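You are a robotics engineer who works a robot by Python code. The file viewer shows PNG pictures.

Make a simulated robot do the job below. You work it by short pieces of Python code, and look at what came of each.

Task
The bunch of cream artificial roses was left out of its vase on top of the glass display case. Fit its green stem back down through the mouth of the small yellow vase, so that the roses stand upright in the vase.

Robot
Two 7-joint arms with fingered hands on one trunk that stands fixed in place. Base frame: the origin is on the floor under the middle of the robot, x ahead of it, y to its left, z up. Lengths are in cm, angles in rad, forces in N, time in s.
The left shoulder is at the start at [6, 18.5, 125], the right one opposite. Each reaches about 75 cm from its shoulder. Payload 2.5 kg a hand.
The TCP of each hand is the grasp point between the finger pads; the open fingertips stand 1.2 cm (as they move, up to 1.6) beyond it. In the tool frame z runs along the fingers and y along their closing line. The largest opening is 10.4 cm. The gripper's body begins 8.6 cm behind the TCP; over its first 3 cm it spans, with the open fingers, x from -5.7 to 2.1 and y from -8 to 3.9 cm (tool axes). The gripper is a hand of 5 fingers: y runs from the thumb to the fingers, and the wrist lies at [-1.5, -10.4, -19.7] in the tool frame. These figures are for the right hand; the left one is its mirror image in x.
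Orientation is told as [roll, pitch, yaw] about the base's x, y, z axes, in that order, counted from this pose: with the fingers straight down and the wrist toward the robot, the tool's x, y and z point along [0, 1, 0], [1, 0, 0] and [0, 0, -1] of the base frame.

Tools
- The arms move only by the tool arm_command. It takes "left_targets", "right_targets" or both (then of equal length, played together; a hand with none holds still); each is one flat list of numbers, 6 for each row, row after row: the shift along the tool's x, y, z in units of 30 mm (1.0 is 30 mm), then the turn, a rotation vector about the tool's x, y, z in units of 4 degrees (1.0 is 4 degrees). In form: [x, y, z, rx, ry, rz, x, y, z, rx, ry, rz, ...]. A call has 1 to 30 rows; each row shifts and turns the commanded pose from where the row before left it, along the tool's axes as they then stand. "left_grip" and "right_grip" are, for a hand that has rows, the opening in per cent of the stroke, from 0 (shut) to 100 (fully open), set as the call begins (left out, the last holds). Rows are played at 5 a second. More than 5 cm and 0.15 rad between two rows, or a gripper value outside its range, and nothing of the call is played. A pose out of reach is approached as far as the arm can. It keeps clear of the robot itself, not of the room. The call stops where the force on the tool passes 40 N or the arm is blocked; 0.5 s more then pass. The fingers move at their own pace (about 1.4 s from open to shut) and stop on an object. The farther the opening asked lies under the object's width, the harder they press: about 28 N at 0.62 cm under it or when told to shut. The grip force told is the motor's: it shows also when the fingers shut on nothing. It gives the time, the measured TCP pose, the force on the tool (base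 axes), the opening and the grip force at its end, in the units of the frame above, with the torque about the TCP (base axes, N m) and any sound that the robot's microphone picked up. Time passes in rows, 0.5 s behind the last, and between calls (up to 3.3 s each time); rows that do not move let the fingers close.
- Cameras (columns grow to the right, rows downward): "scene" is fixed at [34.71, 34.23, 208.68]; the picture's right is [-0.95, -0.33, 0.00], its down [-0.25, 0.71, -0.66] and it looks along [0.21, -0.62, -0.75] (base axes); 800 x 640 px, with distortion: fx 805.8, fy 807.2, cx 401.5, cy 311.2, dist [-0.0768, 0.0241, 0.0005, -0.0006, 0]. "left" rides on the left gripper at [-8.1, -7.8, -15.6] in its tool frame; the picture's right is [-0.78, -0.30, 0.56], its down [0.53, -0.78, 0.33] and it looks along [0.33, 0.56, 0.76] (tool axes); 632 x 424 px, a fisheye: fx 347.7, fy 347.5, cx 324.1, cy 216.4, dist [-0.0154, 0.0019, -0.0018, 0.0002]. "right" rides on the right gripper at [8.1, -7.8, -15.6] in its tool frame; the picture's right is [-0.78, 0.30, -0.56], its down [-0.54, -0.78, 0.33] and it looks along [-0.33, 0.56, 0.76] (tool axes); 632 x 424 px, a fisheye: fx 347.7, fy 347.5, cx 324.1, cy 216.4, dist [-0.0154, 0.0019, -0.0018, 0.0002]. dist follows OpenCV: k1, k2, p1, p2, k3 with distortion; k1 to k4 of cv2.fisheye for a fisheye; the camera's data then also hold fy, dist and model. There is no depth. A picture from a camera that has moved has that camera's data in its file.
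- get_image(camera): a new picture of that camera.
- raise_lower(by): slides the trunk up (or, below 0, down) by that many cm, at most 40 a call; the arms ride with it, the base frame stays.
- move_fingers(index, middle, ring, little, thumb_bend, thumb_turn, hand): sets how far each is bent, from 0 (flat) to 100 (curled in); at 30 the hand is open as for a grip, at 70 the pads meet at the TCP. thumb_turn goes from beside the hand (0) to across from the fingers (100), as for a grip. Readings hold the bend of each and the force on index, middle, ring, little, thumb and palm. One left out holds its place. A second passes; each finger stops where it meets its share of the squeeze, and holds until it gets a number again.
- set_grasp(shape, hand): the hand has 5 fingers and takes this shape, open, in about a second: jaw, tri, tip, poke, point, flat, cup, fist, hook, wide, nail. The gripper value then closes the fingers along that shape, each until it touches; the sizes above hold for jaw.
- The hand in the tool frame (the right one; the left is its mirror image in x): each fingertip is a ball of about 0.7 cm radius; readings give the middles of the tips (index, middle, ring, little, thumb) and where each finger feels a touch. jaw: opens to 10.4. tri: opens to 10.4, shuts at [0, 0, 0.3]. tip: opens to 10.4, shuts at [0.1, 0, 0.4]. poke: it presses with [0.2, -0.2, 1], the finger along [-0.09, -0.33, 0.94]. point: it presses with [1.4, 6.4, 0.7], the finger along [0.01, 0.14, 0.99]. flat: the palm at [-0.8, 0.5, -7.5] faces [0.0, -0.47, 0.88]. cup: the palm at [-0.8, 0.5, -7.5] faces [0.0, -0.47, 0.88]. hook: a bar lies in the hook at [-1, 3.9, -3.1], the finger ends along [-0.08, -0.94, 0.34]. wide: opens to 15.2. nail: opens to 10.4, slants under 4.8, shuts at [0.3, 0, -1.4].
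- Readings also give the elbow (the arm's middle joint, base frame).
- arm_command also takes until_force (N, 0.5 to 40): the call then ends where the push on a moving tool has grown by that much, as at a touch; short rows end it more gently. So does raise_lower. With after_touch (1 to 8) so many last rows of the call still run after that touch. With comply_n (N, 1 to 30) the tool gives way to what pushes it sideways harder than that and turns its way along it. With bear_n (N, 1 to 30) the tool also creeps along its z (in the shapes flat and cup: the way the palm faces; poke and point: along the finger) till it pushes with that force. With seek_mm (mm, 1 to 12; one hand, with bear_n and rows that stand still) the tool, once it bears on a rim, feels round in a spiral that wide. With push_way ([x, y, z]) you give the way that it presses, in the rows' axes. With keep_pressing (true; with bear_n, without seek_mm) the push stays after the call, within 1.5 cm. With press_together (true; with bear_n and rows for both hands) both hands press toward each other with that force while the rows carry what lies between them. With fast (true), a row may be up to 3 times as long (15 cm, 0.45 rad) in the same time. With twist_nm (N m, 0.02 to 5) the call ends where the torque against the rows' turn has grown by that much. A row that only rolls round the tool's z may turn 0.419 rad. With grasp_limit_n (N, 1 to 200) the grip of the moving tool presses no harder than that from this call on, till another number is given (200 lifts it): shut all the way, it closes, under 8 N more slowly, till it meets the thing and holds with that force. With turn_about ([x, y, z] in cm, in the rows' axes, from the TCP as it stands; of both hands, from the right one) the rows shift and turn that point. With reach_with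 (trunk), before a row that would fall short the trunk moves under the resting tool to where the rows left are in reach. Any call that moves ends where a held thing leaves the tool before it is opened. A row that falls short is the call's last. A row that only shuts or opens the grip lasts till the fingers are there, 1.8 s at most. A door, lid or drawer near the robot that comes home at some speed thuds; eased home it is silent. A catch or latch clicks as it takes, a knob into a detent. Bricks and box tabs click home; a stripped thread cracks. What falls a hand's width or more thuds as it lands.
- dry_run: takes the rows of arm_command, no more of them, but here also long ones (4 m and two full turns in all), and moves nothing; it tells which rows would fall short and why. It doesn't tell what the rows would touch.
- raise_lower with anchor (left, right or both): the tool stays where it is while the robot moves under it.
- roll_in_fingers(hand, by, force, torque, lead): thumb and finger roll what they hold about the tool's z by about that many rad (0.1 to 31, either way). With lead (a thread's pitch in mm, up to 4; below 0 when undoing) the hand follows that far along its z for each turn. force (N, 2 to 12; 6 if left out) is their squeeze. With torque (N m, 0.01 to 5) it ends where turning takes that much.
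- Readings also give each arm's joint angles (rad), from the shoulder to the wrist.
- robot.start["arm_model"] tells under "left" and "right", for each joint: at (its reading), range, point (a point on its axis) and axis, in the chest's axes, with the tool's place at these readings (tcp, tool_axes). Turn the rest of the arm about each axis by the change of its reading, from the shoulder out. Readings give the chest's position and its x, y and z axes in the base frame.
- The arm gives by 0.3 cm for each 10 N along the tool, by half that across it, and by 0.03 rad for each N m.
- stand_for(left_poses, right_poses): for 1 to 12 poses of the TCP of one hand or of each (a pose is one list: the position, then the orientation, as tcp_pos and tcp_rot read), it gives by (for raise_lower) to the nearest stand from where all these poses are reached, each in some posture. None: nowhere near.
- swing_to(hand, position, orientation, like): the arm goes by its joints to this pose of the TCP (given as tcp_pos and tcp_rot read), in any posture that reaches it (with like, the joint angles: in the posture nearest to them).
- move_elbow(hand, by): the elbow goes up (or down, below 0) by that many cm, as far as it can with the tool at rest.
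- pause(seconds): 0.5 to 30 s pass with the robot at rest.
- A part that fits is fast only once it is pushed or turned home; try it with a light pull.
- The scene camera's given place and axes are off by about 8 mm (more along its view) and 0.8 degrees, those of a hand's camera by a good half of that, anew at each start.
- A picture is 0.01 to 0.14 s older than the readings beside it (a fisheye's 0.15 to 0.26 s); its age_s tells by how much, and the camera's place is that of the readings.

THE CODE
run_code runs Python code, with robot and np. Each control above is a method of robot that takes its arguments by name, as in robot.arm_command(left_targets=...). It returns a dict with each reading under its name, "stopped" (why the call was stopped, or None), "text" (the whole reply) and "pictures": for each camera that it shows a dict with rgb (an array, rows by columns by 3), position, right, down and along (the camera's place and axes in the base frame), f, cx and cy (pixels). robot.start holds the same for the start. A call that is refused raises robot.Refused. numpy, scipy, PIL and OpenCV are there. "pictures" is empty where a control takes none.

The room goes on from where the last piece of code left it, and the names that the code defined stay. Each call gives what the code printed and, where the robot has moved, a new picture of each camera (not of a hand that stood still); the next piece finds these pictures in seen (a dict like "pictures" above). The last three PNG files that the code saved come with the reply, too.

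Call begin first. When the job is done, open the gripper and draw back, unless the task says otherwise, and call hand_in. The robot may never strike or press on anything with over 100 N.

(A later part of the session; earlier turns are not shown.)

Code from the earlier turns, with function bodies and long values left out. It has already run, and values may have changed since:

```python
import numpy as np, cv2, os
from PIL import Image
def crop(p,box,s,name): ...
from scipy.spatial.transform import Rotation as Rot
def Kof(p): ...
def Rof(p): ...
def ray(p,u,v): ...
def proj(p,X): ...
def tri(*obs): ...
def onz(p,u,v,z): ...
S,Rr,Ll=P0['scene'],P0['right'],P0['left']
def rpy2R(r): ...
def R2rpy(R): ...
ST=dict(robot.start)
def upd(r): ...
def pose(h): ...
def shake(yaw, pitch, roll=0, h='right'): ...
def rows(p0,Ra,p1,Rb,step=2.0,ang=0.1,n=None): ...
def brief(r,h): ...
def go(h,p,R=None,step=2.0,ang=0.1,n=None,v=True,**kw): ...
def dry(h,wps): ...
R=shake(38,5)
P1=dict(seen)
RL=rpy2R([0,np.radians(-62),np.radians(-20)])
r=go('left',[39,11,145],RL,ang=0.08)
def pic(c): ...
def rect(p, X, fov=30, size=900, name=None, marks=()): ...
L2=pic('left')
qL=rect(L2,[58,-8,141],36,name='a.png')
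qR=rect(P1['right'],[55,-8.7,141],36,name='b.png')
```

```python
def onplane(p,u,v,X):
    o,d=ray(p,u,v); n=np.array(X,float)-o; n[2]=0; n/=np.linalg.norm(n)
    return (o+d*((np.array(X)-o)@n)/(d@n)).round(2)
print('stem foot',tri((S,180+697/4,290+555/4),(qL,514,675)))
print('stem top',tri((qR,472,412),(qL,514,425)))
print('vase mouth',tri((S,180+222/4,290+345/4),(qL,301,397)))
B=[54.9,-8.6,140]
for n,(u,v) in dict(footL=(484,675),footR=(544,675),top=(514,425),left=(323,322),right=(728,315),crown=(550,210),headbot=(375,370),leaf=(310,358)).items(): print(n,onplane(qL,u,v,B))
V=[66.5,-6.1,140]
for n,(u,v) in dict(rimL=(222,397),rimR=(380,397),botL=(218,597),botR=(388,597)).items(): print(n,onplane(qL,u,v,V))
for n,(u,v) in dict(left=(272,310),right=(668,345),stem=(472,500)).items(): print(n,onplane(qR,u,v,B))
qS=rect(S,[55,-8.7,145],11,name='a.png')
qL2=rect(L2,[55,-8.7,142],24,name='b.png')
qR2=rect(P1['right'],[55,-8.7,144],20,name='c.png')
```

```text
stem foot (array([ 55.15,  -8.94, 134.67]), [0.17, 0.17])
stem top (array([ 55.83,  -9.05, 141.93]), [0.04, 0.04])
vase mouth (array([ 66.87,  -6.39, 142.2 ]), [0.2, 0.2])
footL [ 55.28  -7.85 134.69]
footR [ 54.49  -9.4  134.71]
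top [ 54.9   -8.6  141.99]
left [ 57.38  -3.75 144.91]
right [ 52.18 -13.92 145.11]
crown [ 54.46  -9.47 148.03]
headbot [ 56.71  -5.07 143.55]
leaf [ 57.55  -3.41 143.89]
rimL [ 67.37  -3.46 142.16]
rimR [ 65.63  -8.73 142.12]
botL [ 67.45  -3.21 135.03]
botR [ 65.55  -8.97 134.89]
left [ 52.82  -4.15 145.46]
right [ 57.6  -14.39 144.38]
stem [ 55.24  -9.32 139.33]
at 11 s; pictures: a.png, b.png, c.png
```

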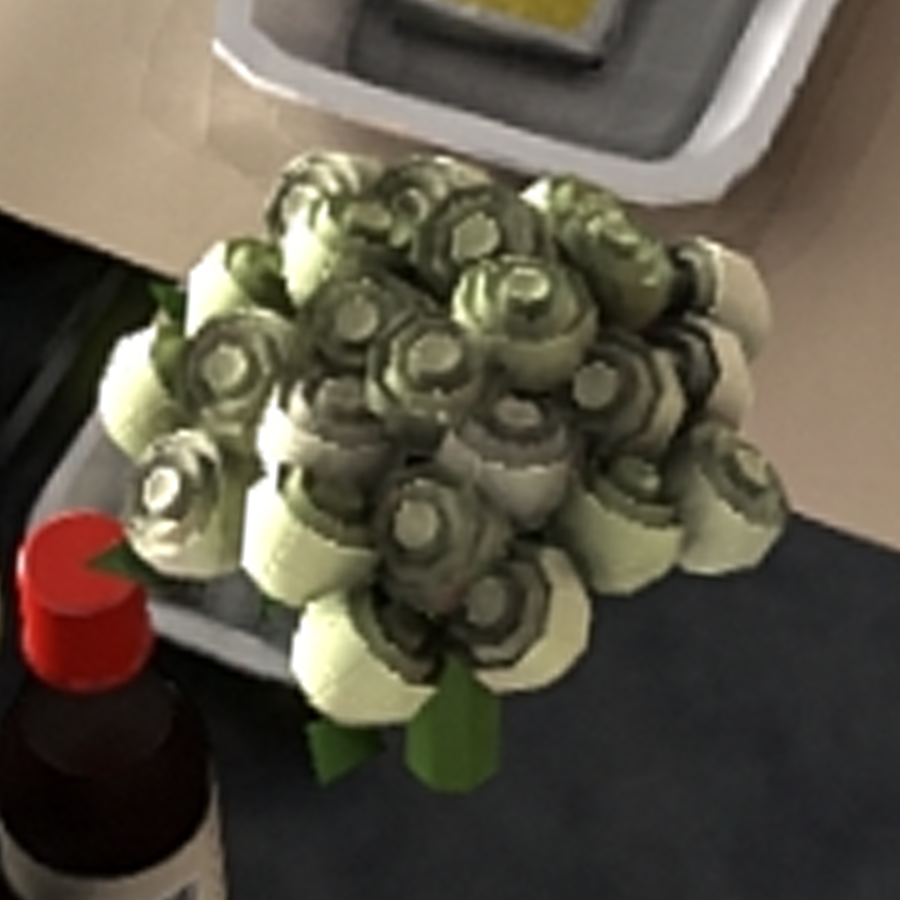

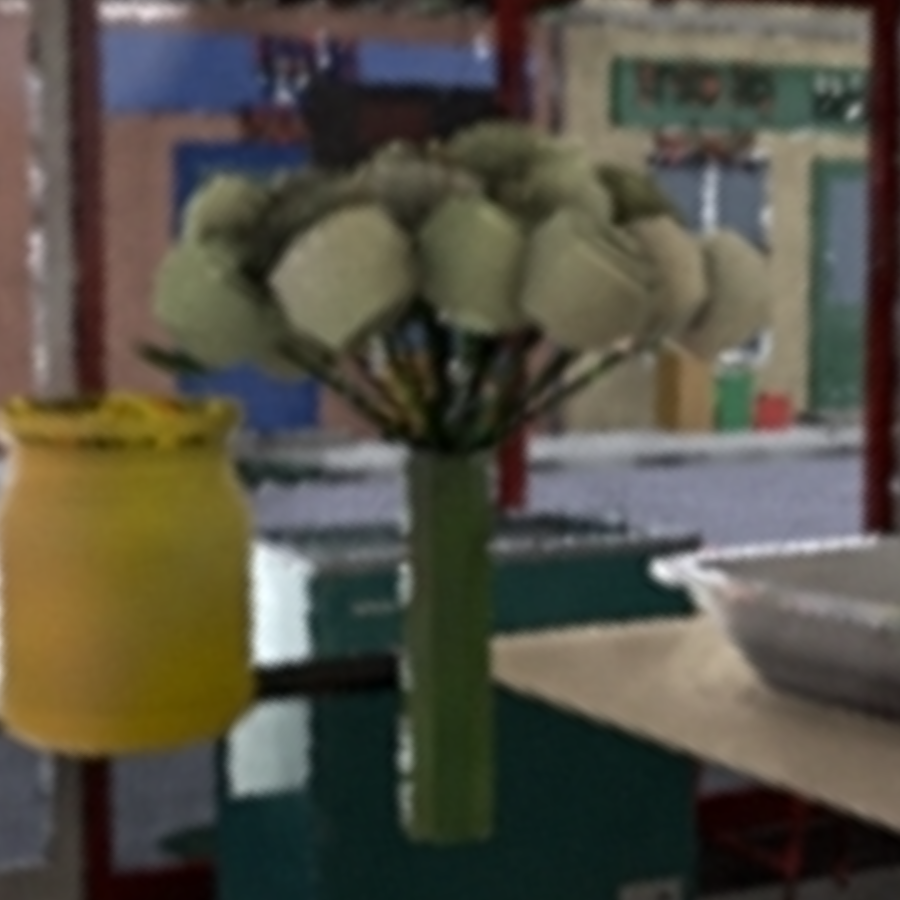

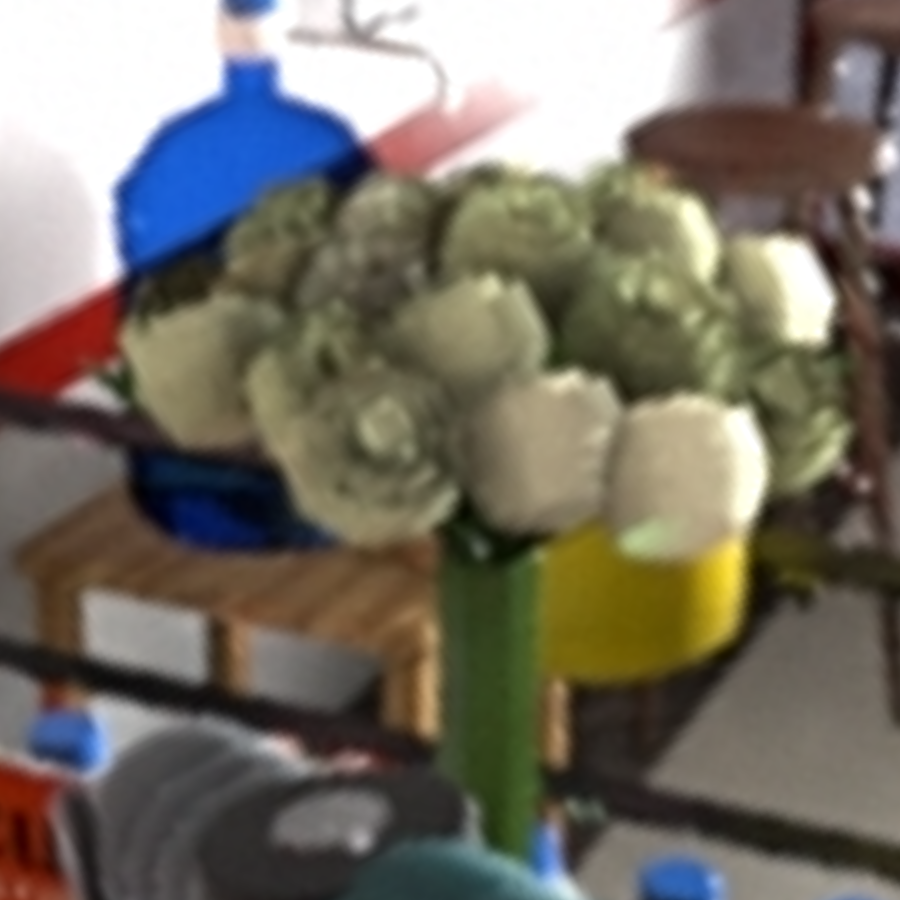

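```python
r=upd(robot.set_grasp(shape='wide',hand='right')); brief(r,'right')
def ortho(p,c,z,half=9,s=40):
    n=int(2*half*s); u,v=np.meshgrid(np.arange(n),np.arange(n))
    X=np.stack([c[0]+half-v/s,c[1]+half-u/s,np.full(u.shape,z)],-1)   # up=+x, left=+y
    uv=proj(p,X.reshape(-1,3)).reshape(n,n,2).astype(np.float32)
    im=cv2.remap(p['rgb'],uv[...,0],uv[...,1],cv2.INTER_CUBIC)
    for k in range(-8,9,2):
        t=int((half+k)*s)
        for j in range(-8,9,2): cv2.circle(im,(t,int((half+j)*s)),2 if (k,j)!=(0,0) else 5,(255,0,255),-1)
    return im
c=[55.1,-8.9]
Image.fromarray(np.hstack([ortho(S,c,145.3),ortho(P1['left'],c,145.3)])).save('a.png')
Image.fromarray(np.hstack([ortho(Rr,c,145.3),ortho(Ll,c,145.3)])).save('b.png')
robot.pause(seconds=0.5)
S3=pic('scene'); p,R=pose('right')
circ=[p+R@np.array([0,5.7*np.cos(t),5.7*np.sin(t)]) for t in np.linspace(0,6.28,60)]
tips=[p+R@np.array(t) for t in ST['right_fingertips']]
q=rect(S3,p-R[:,2]*3,20,name='c.png',marks=[circ,tips,[p]])
```

```text
stopped: None
  tcp_pos [38.03, -20.91, 149.88]
  tcp_rot [1.485, 0.0, -0.905]
  contact_force [-0.3, 0.9, -0.3]
  ft_torque [0.0, -0.01, 0.02]
  gripper_width 15.04
  gripper_force 0.0
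  bend [15.0, 16.0, 15.0, 3.0, 0.0, 100.0]
  finger forces [0.0, 0.0, 0.0, 0.0, 0.0, 0.1]
  fingertips [[0.64, 8.2, -1.28], [-1.13, 8.24, -1.27], [-2.77, 8.13, -1.55], [-4.49, 7.54, -3.41], [0.2, -8.37, -1.47]]
  joint angles [2.532, 1.382, -1.379, 2.346, 1.269, -1.384, 2.494]
  elbow [9.5, -44.59, 134.95]
at 12 s; pictures: scene, right, a.png, b.png, c.png
```

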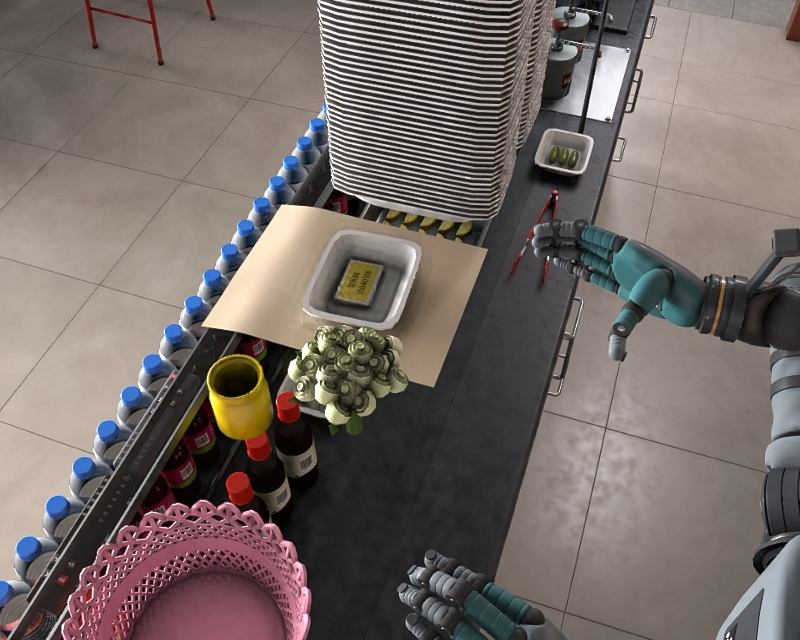

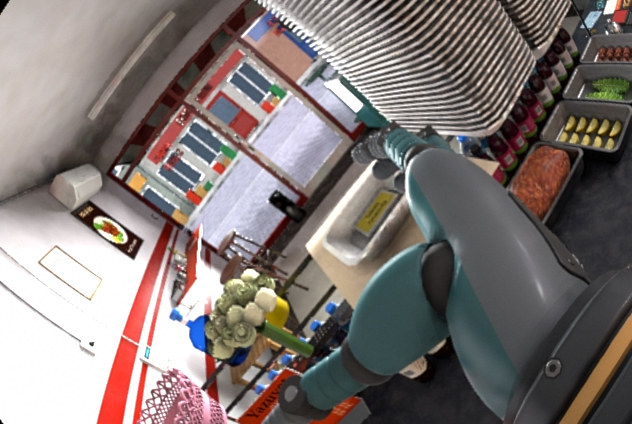

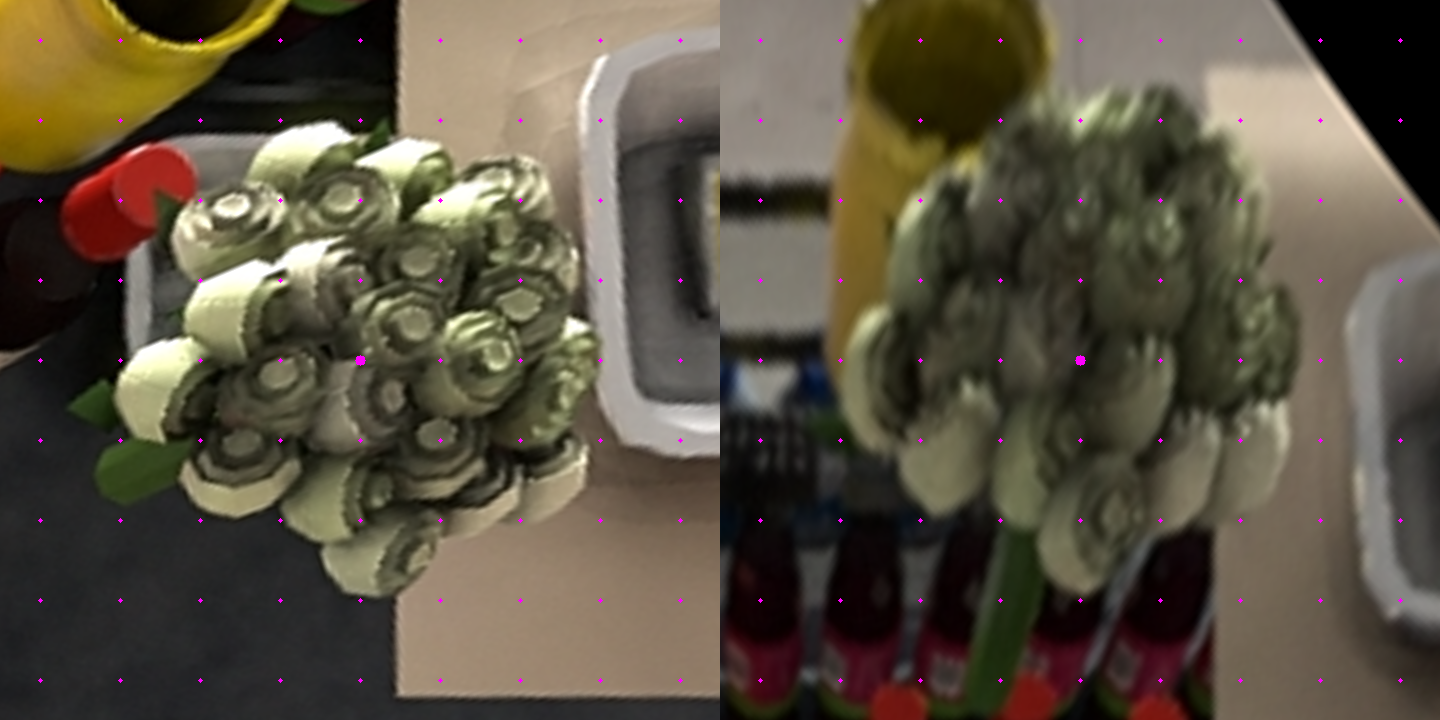

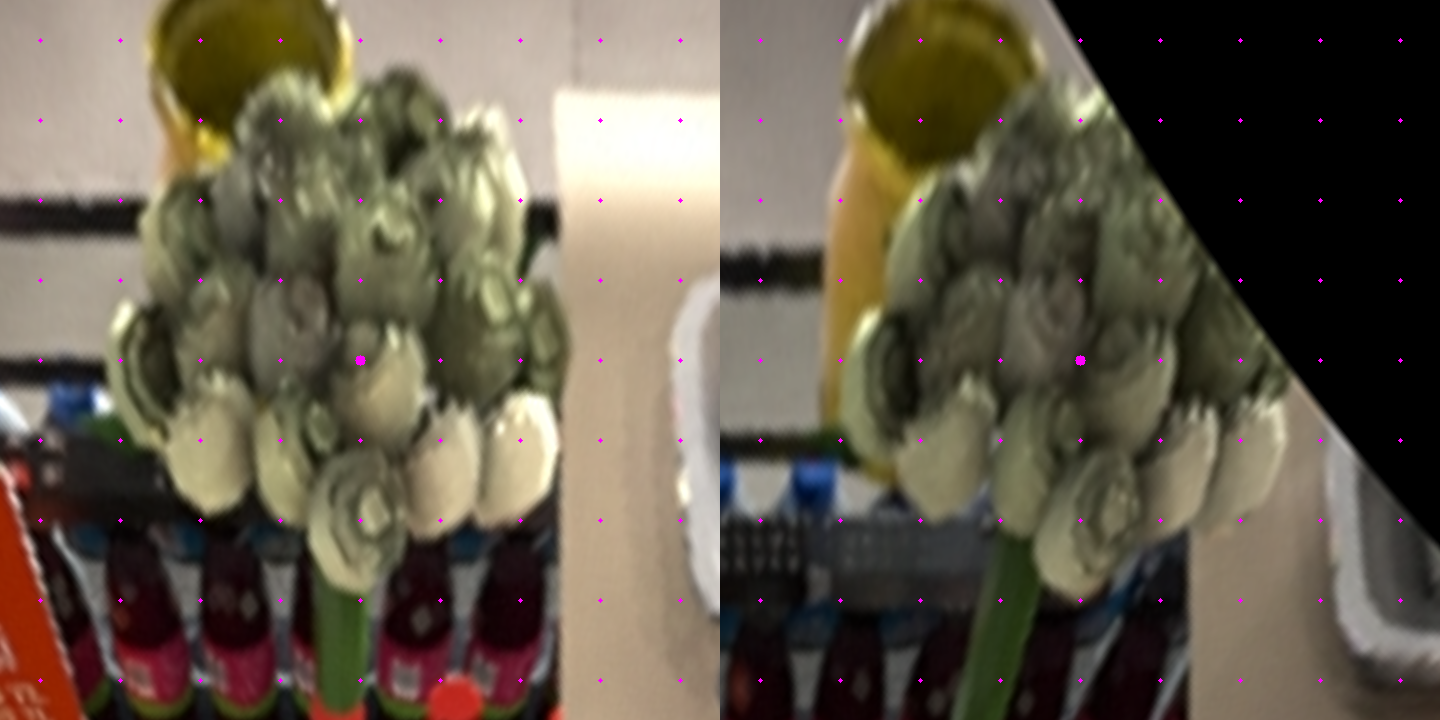

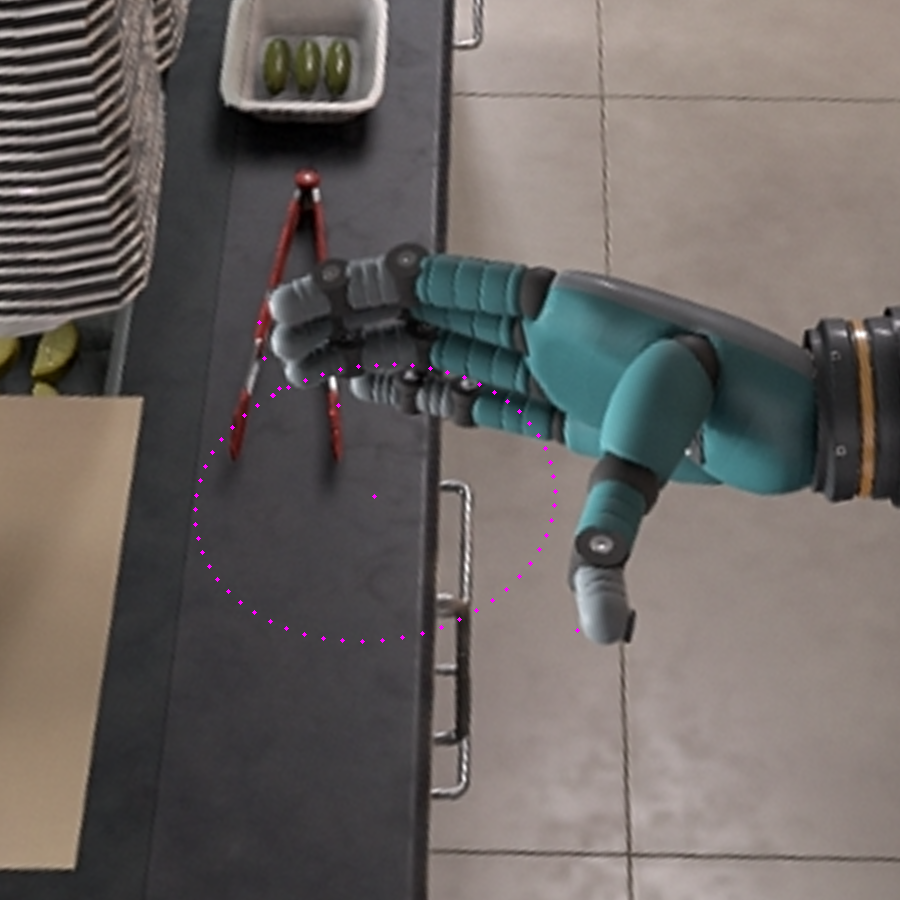

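```python
C=np.array([55.0,-8.9,145.3])
yaw=25; RG=shake(yaw,22); fw=np.array([np.cos(np.radians(yaw)),np.sin(np.radians(yaw)),0])
dry('right',[(C-13*fw+[0,0,0.5],RG,6),(C,RG,4),(C+[0,0,9],RG,3),([66.7,-6.3,154.3],shake(40,22),5),([66.7,-6.3,145.5],shake(40,22),3)])
r=go('right',C-13*fw+[0,0,0.5],RG,step=1.5,ang=0.06)
robot.pause(seconds=0.5)
W={c:pic(c) for c in('scene','left','right')}; Wst=dict(upd(robot.pause(seconds=0.5)))
r=upd(robot.arm_command(right_targets=[0]*6*5,right_grip=74)); brief(r,'right')
robot.pause(seconds=0.5)
N={c:pic(c) for c in('scene','left','right')}; Nst=dict(upd(robot.pause(seconds=0.5)))
def tipsW(st,h='right'):
    p=np.array(st[h+'_tcp_pos']);R=rpy2R(st[h+'_tcp_rot']); return np.array([p+R@np.array(t) for t in st[h+'_fingertips']])
p,R=pose('right')
for nm,cam,fov in(('a.png','scene',18),('b.png','left',42)):
    ims=[]
    for D,st in((W,Wst),(N,Nst)):
        rect(D[cam],p-R[:,2]*3,fov,size=800,name='t.png',marks=[tipsW(st),[p]]); ims.append(np.array(Image.open('t.png')))
    Image.fromarray(np.hstack(ims)).save(nm)
os.remove('t.png')
```

```text
every row is in reach
right fingertips at the last pose, as now bent (base frame): [[70.9, -13.4, 146.7], [70.6, -13.8, 145.1], [69.8, -14.5, 143.6], [67.5, -15.8, 142.8], [60.1, -1.0, 146.1]]
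stopped: None
  tcp_pos [43.14, -14.51, 145.89]
  tcp_rot [1.187, 0.0, -1.138]
  contact_force [-0.6, -0.1, -0.4]
  ft_torque [0.0, -0.01, -0.02]
  gripper_width 15.22
  gripper_force 0.0
  bend [14.0, 16.0, 13.0, 0.0, 0.0, 100.0]
  finger forces [0.1, 0.0, 0.1, 0.0, 0.1, 0.0]
  fingertips [[0.61, 8.18, -1.42], [-1.15, 8.36, -1.36], [-2.76, 8.37, -1.71], [-4.63, 7.73, -3.8], [0.0, -8.24, -1.5]]
  joint angles [2.519, 0.843, -1.532, 2.176, 1.232, -1.758, 2.74]
  elbow [17.24, -37.25, 144.94]
stopped: None
  tcp_pos [43.12, -14.51, 145.92]
  tcp_rot [1.187, -0.001, -1.138]
  contact_force [0.0, -0.2, -0.7]
  ft_torque [-0.03, -0.01, 0.0]
  gripper_width 11.21
  gripper_force 0.0
  bend [29.0, 28.0, 27.0, 25.0, 38.0, 97.0]
  finger forces [0.0, 0.0, 0.1, 0.0, 0.1, 0.1]
  fingertips [[0.65, 6.26, -0.04], [-1.1, 6.33, 0.05], [-2.66, 6.41, -0.15], [-4.29, 6.22, -2.2], [0.0, -6.41, -0.05]]
  joint angles [2.519, 0.841, -1.532, 2.176, 1.232, -1.758, 2.74]
  elbow [17.28, -37.38, 144.81]
at 18 s; pictures: scene, right, a.png, b.png
```

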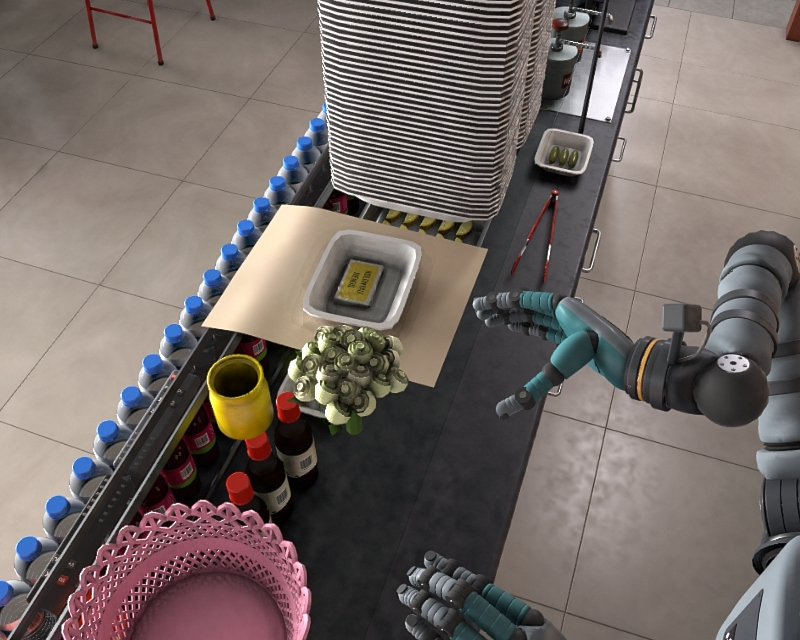

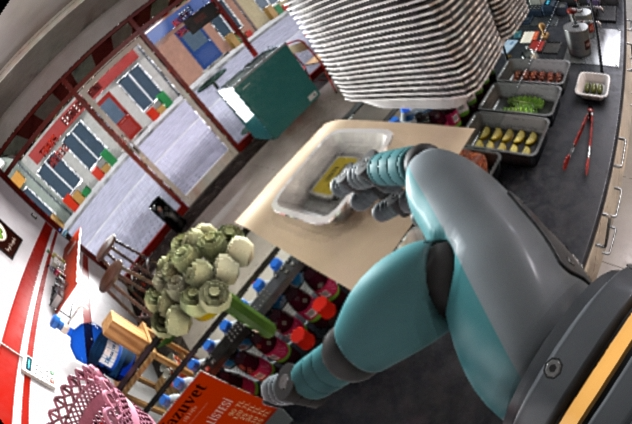

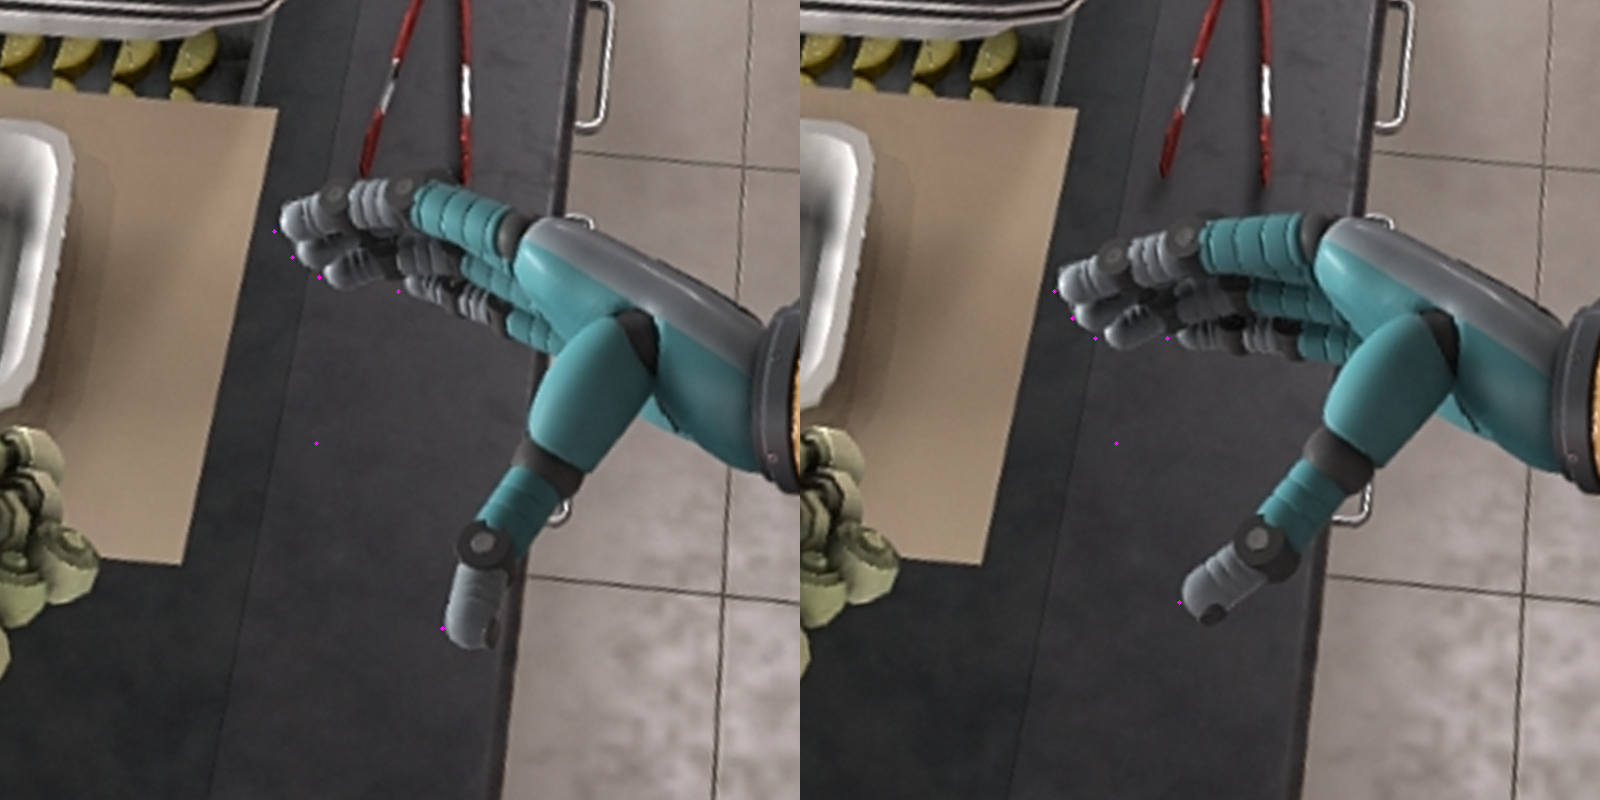

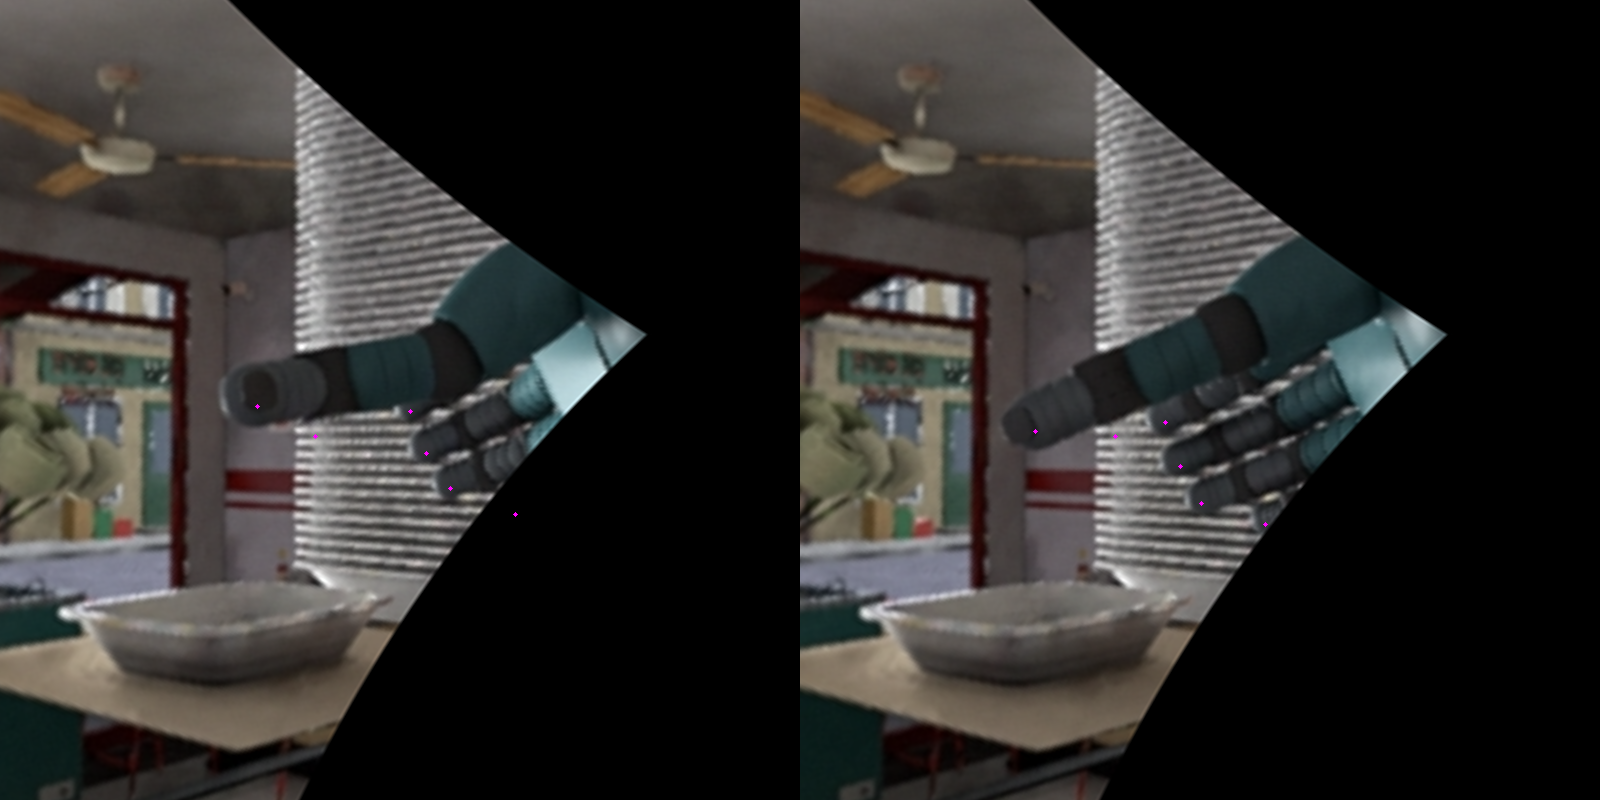

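```python
from scipy.optimize import least_squares
p,R=pose('right'); Xc=p-R[:,2]*3
def topix(cam,q,u,v):
    o,d=ray(q,u,v); return proj(cam,o+30*d)[0]
qs=rect(W['scene'],Xc,18,size=800); ql=rect(W['left'],Xc,42,size=800)
tw,tn=tipsW(Wst),tipsW(Nst)
obsS=[(tw[i],topix(S,qs,*uv)) for i,uv in enumerate([(296,221),(314,251),(340,272),(419,286),(467,626)])]+[(tn[i],topix(S,qs,*uv)) for i,uv in enumerate([(276,283),(294,313),(320,333),(390,335),(403,596)])]
obsL=[(tw[i],topix(W['left'],ql,*uv)) for i,uv in [(4,(250,396)),(1,(428,446)),(2,(452,481))]]+[(tn[i],topix(W['left'],ql,*uv)) for i,uv in [(4,(230,424)),(0,(366,414)),(1,(380,458)),(2,(404,496))]]
def adj(cam,x):
    c=dict(cam); M=Rof(cam); c['position']=np.array(cam['position'])+M.T@x[:3]
    M2=Rot.from_rotvec(x[3:]).as_matrix()@M; c['right'],c['down'],c['along']=M2; return c
def fit(cam,obs,sp,sr):
    f=lambda x: np.concatenate([(proj(adj(cam,x),[o[0] for o in obs])-[o[1] for o in obs]).ravel()/1.2,x[:3]/sp,x[3:]/np.radians(sr)])
    s=least_squares(f,np.zeros(6)); print(s.x[:3].round(2),np.degrees(s.x[3:]).round(2),np.abs(s.fun[:-6]).mean()*1.2); return s.x
xS=fit(S,obsS,0.6,0.5); xL=fit(W['left'],obsL,0.3,0.3)
Sc=adj(S,xS); Lc=adj(W['left'],xL); L2c=adj(L2,xL)
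def two(us,ul): return tri((Sc,*us),(L2c,*topix(L2,qL,*ul)))
print('foot',two((180+697/4,290+555/4),(514,675)))
print('mouth',two((180+222/4,290+345/4),(301,397)))
for n,us,ul in [('B',(190,505),(355,325)),('D',(360,655),(445,312)),('E',(520,620),(530,303)),('G',(722,505),(607,315)),('I',(722,295),(700,320))]:
    print(n,two(topix(S,qS,*us),ul))
for n,us,ul in [('IPw',(484,552),(335,385)),('MCPw',(548,468),(452,360)),('IPn',(458,550),(305,385)),('MCPn',(540,463),(430,335))]:
    X,e=tri((Sc,*topix(S,qs,*us)),(Lc,*topix(W['left'],ql,*ul))); print(n,(X-p).round(2),(R.T@(X-p)).round(2),e)
qN=rect(N['right'],[55,-8.9,143],40,name='c.png',marks=[tn])
Image.fromarray(ortho(Sc,[55.5,-8.9],145.0)).save('a.png')
```

```text
[-0.33  0.    0.38] [0.05 0.26 0.02] 0.3594361807770355
[ 0.32 -0.01 -0.01] [ 0.15  0.13 -0.2 ] 0.44556960209774327
foot (array([ 55.91,  -9.2 , 134.14]), [0.03, 0.03])
mouth (array([ 67.61,  -6.53, 141.82]), [0.02, 0.02])
B (array([ 59.23,  -5.63, 144.59]), [0.12, 0.12])
D (array([ 55.01,  -5.49, 144.53]), [1.11, 1.11])
E (array([ 52.8 ,  -7.01, 144.79]), [1.05, 1.05])
G (array([ 51.02,  -9.41, 144.89]), [0.0, 0.0])
I (array([ 52.88, -13.61, 144.72]), [0.05, 0.05])
IPw [-5.05  4.47  0.92] [-0.16 -6.17 -2.86] [0.05, 0.05]
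MCPw [-6.7   1.67  1.66] [-0.47 -4.32 -5.61] [0.03, 0.03]
IPn [-4.22  4.61  0.99] [ 0.21 -5.95 -2.13] [0.03, 0.03]
MCPn [-6.4   2.11  2.35] [ 0.34 -4.6  -5.45] [0.05, 0.05]
at 18 s; pictures: c.png, a.png
```

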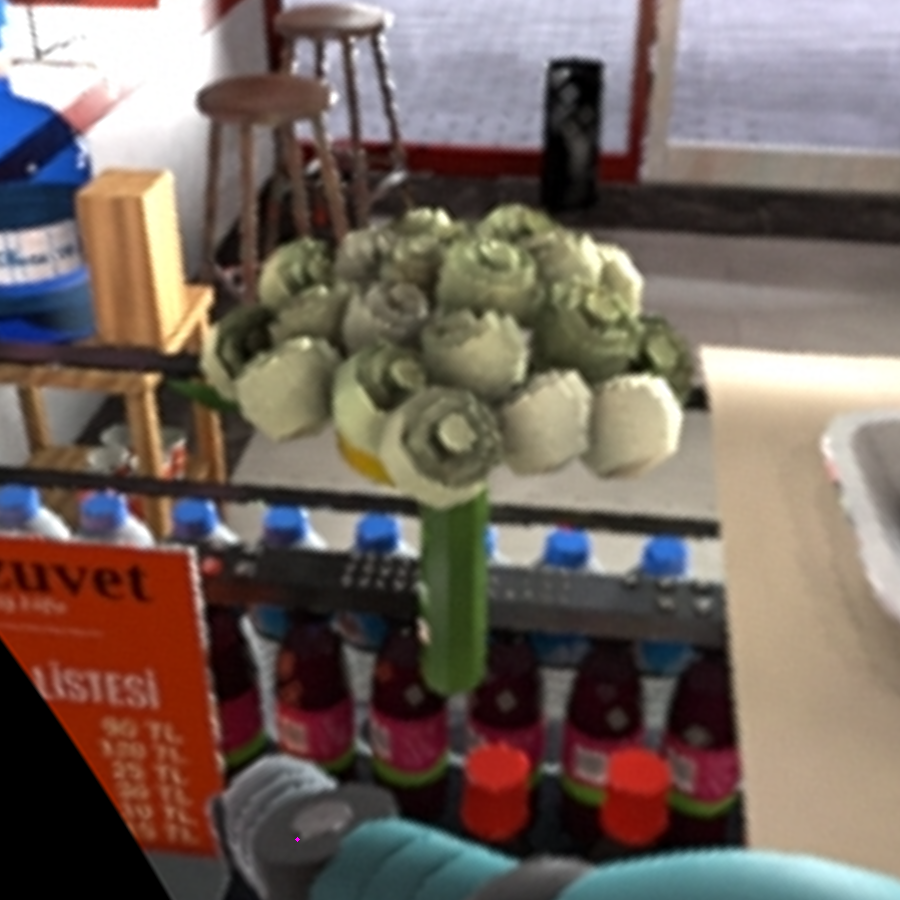

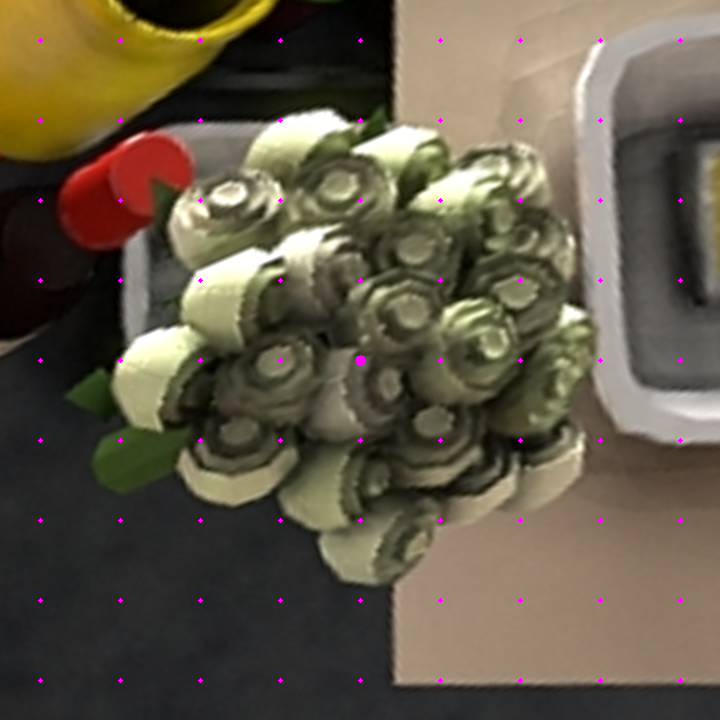

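```python
r=upd(robot.arm_command(right_targets=[0]*6*4,right_grip=100))
yaw=22; RG=shake(yaw,22); fw=np.array([np.cos(np.radians(yaw)),np.sin(np.radians(yaw)),0])
STEM=np.array([55.9,-9.2,144.75]); G=STEM-0.3*fw
go('right',G-11*fw,RG,step=1.0,ang=0.04,v=False)
r=go('right',G-5*fw,RG,step=0.8)
def look(X,fs=18,fl=40,fr=60,marks=()):
    upd(robot.pause(seconds=0.5))
    D={c:pic(c) for c in('scene','left','right')}
    D['scene']=adj(D['scene'],xS); D['left']=adj(D['left'],xL)
    m=[tipsW(ST)]+list(marks)
    D['qs']=rect(D['scene'],X,fs,name='a.png',marks=m); D['ql']=rect(D['left'],X,fl,name='b.png',marks=m); D['qr']=rect(D['right'],X,fr,name='c.png',marks=m)
    D['st']=dict(ST); return D
D1=look([53.5,-10,143.5],marks=[[[55.9,-9.2,134.15]]])
```

```text
stopped: None
  tcp_pos [51.02, -11.09, 144.72]
  tcp_rot [1.183, -0.002, -1.183]
  contact_force [0.2, -0.3, -0.1]
  ft_torque [0.0, -0.01, -0.03]
  gripper_width 15.17
  gripper_force 0.1
  bend [14.0, 16.0, 13.0, 0.0, 0.0, 100.0]
  finger forces [0.0, 0.0, 0.1, 0.0, 0.0, 0.0]
  fingertips [[0.55, 8.19, -1.4], [-1.02, 8.28, -1.37], [-2.82, 8.38, -1.78], [-4.54, 7.68, -3.77], [0.02, -8.4, -1.59]]
  joint angles [2.388, 0.625, -1.642, 1.927, 1.058, -1.672, 2.779]
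  elbow [21.79, -32.56, 145.98]
at 24 s; pictures: scene, right, a.png, b.png, c.png
```

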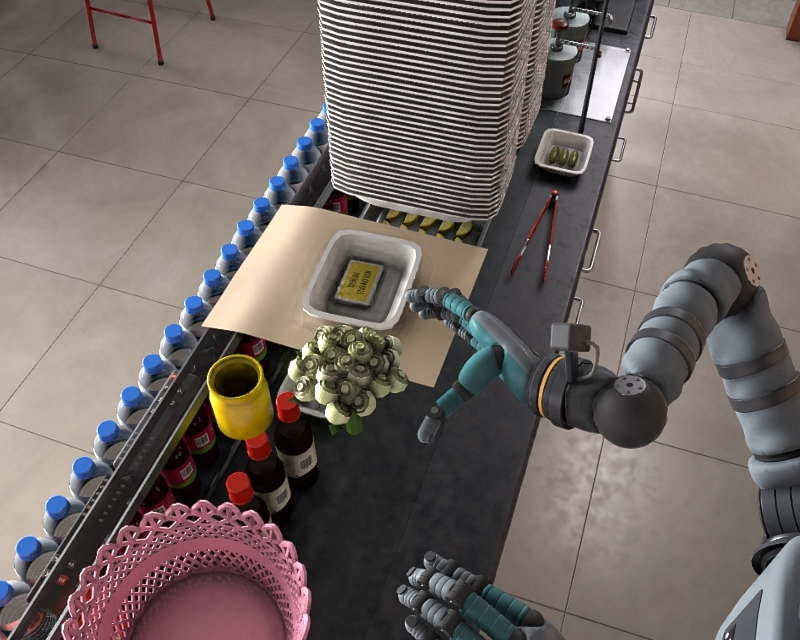

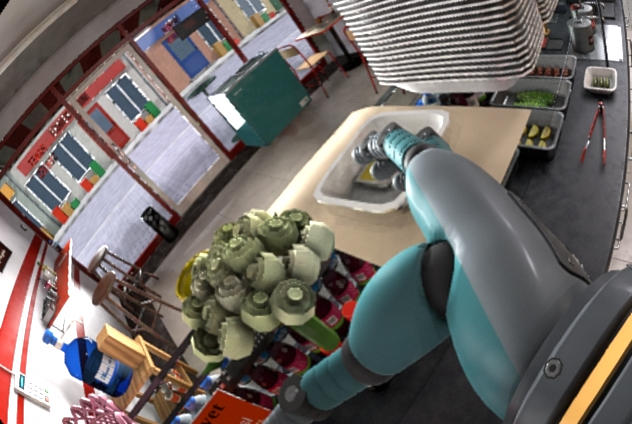

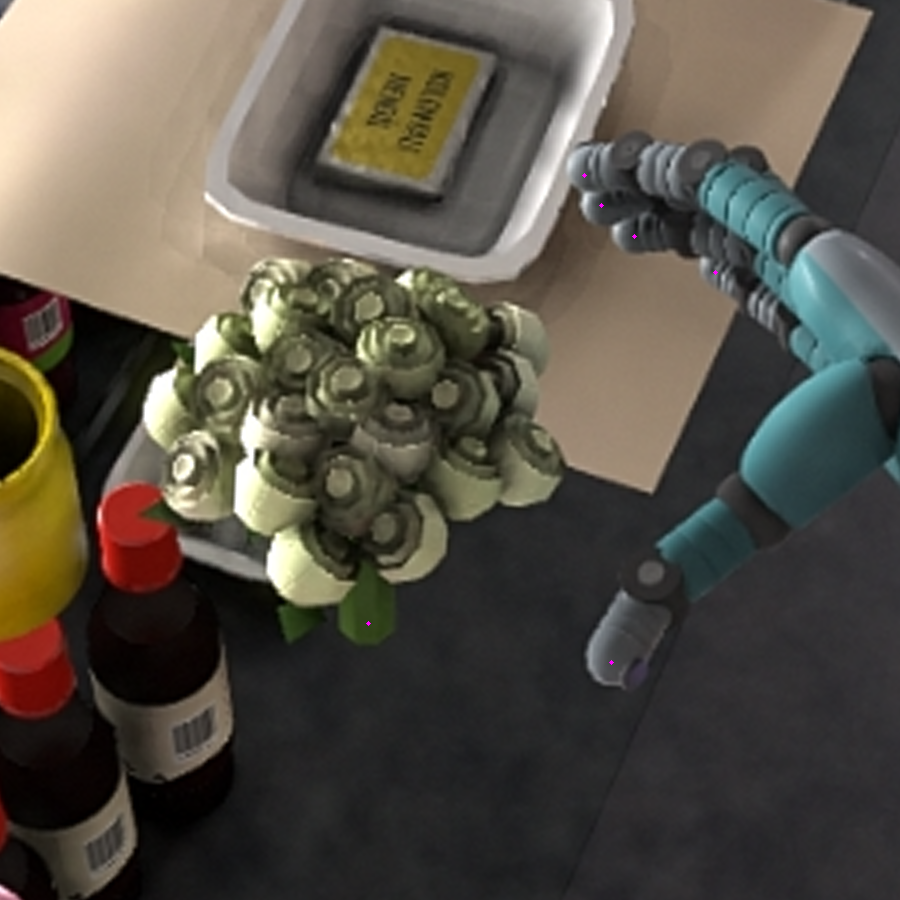

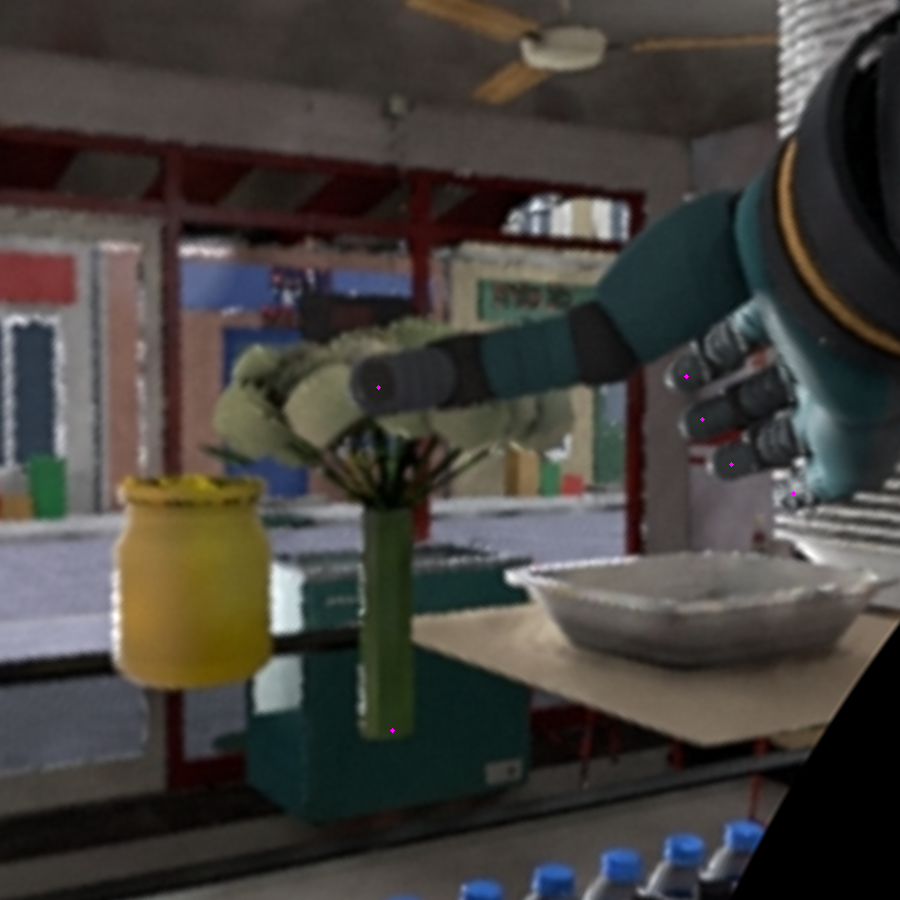

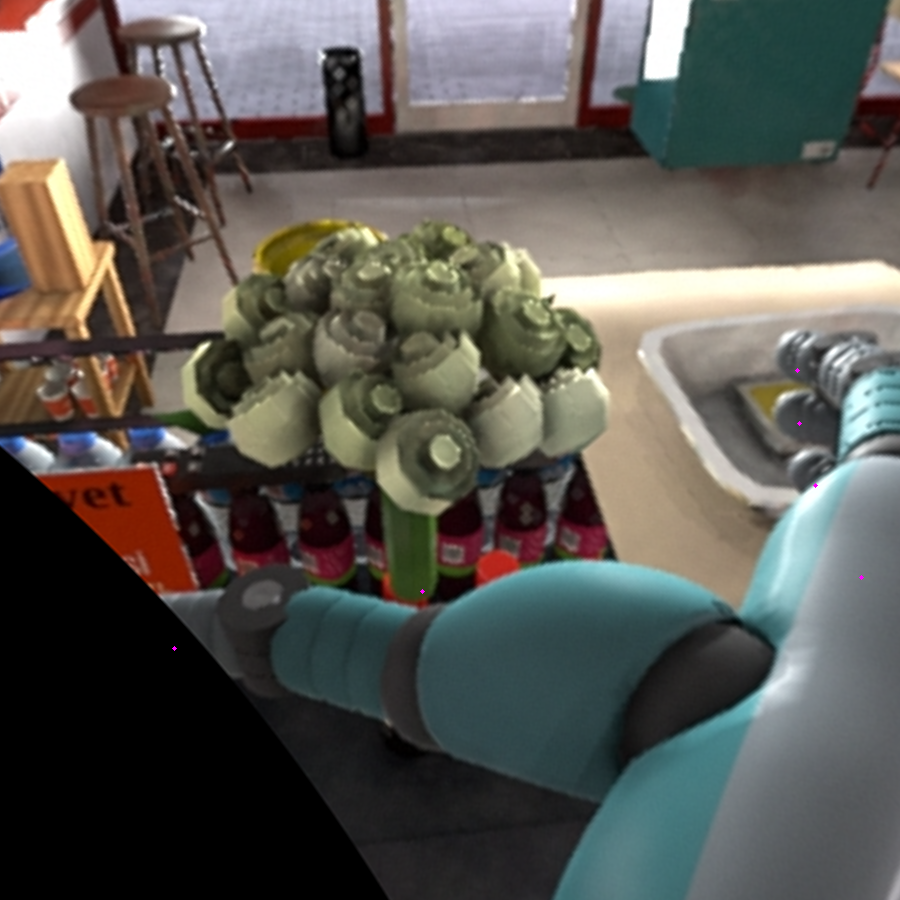

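```python
lf=np.array([-fw[1],fw[0],0])
r=go('right',G-1.5*fw+0.4*lf,RG,step=0.4)
D2=look([54.5,-9.5,143.5],marks=[[[55.9,-9.2,134.15]]])
```

```text
stopped: None
  tcp_pos [54.08, -9.64, 144.77]
  tcp_rot [1.191, 0.004, -1.19]
  contact_force [0.1, 0.3, -0.6]
  ft_torque [-0.02, -0.02, 0.0]
  gripper_width 15.17
  gripper_force 0.2
  bend [14.0, 16.0, 13.0, 0.0, 0.0, 100.0]
  finger forces [0.1, 0.0, 0.1, 0.0, 0.0, 0.1]
  fingertips [[0.55, 8.19, -1.4], [-1.02, 8.28, -1.37], [-2.82, 8.38, -1.78], [-4.54, 7.68, -3.77], [0.02, -8.4, -1.59]]
  joint angles [2.349, 0.534, -1.677, 1.789, 1.016, -1.613, 2.777]
  elbow [23.38, -30.78, 145.6]
at 27 s; pictures: scene, right, a.png, b.png, c.png
```

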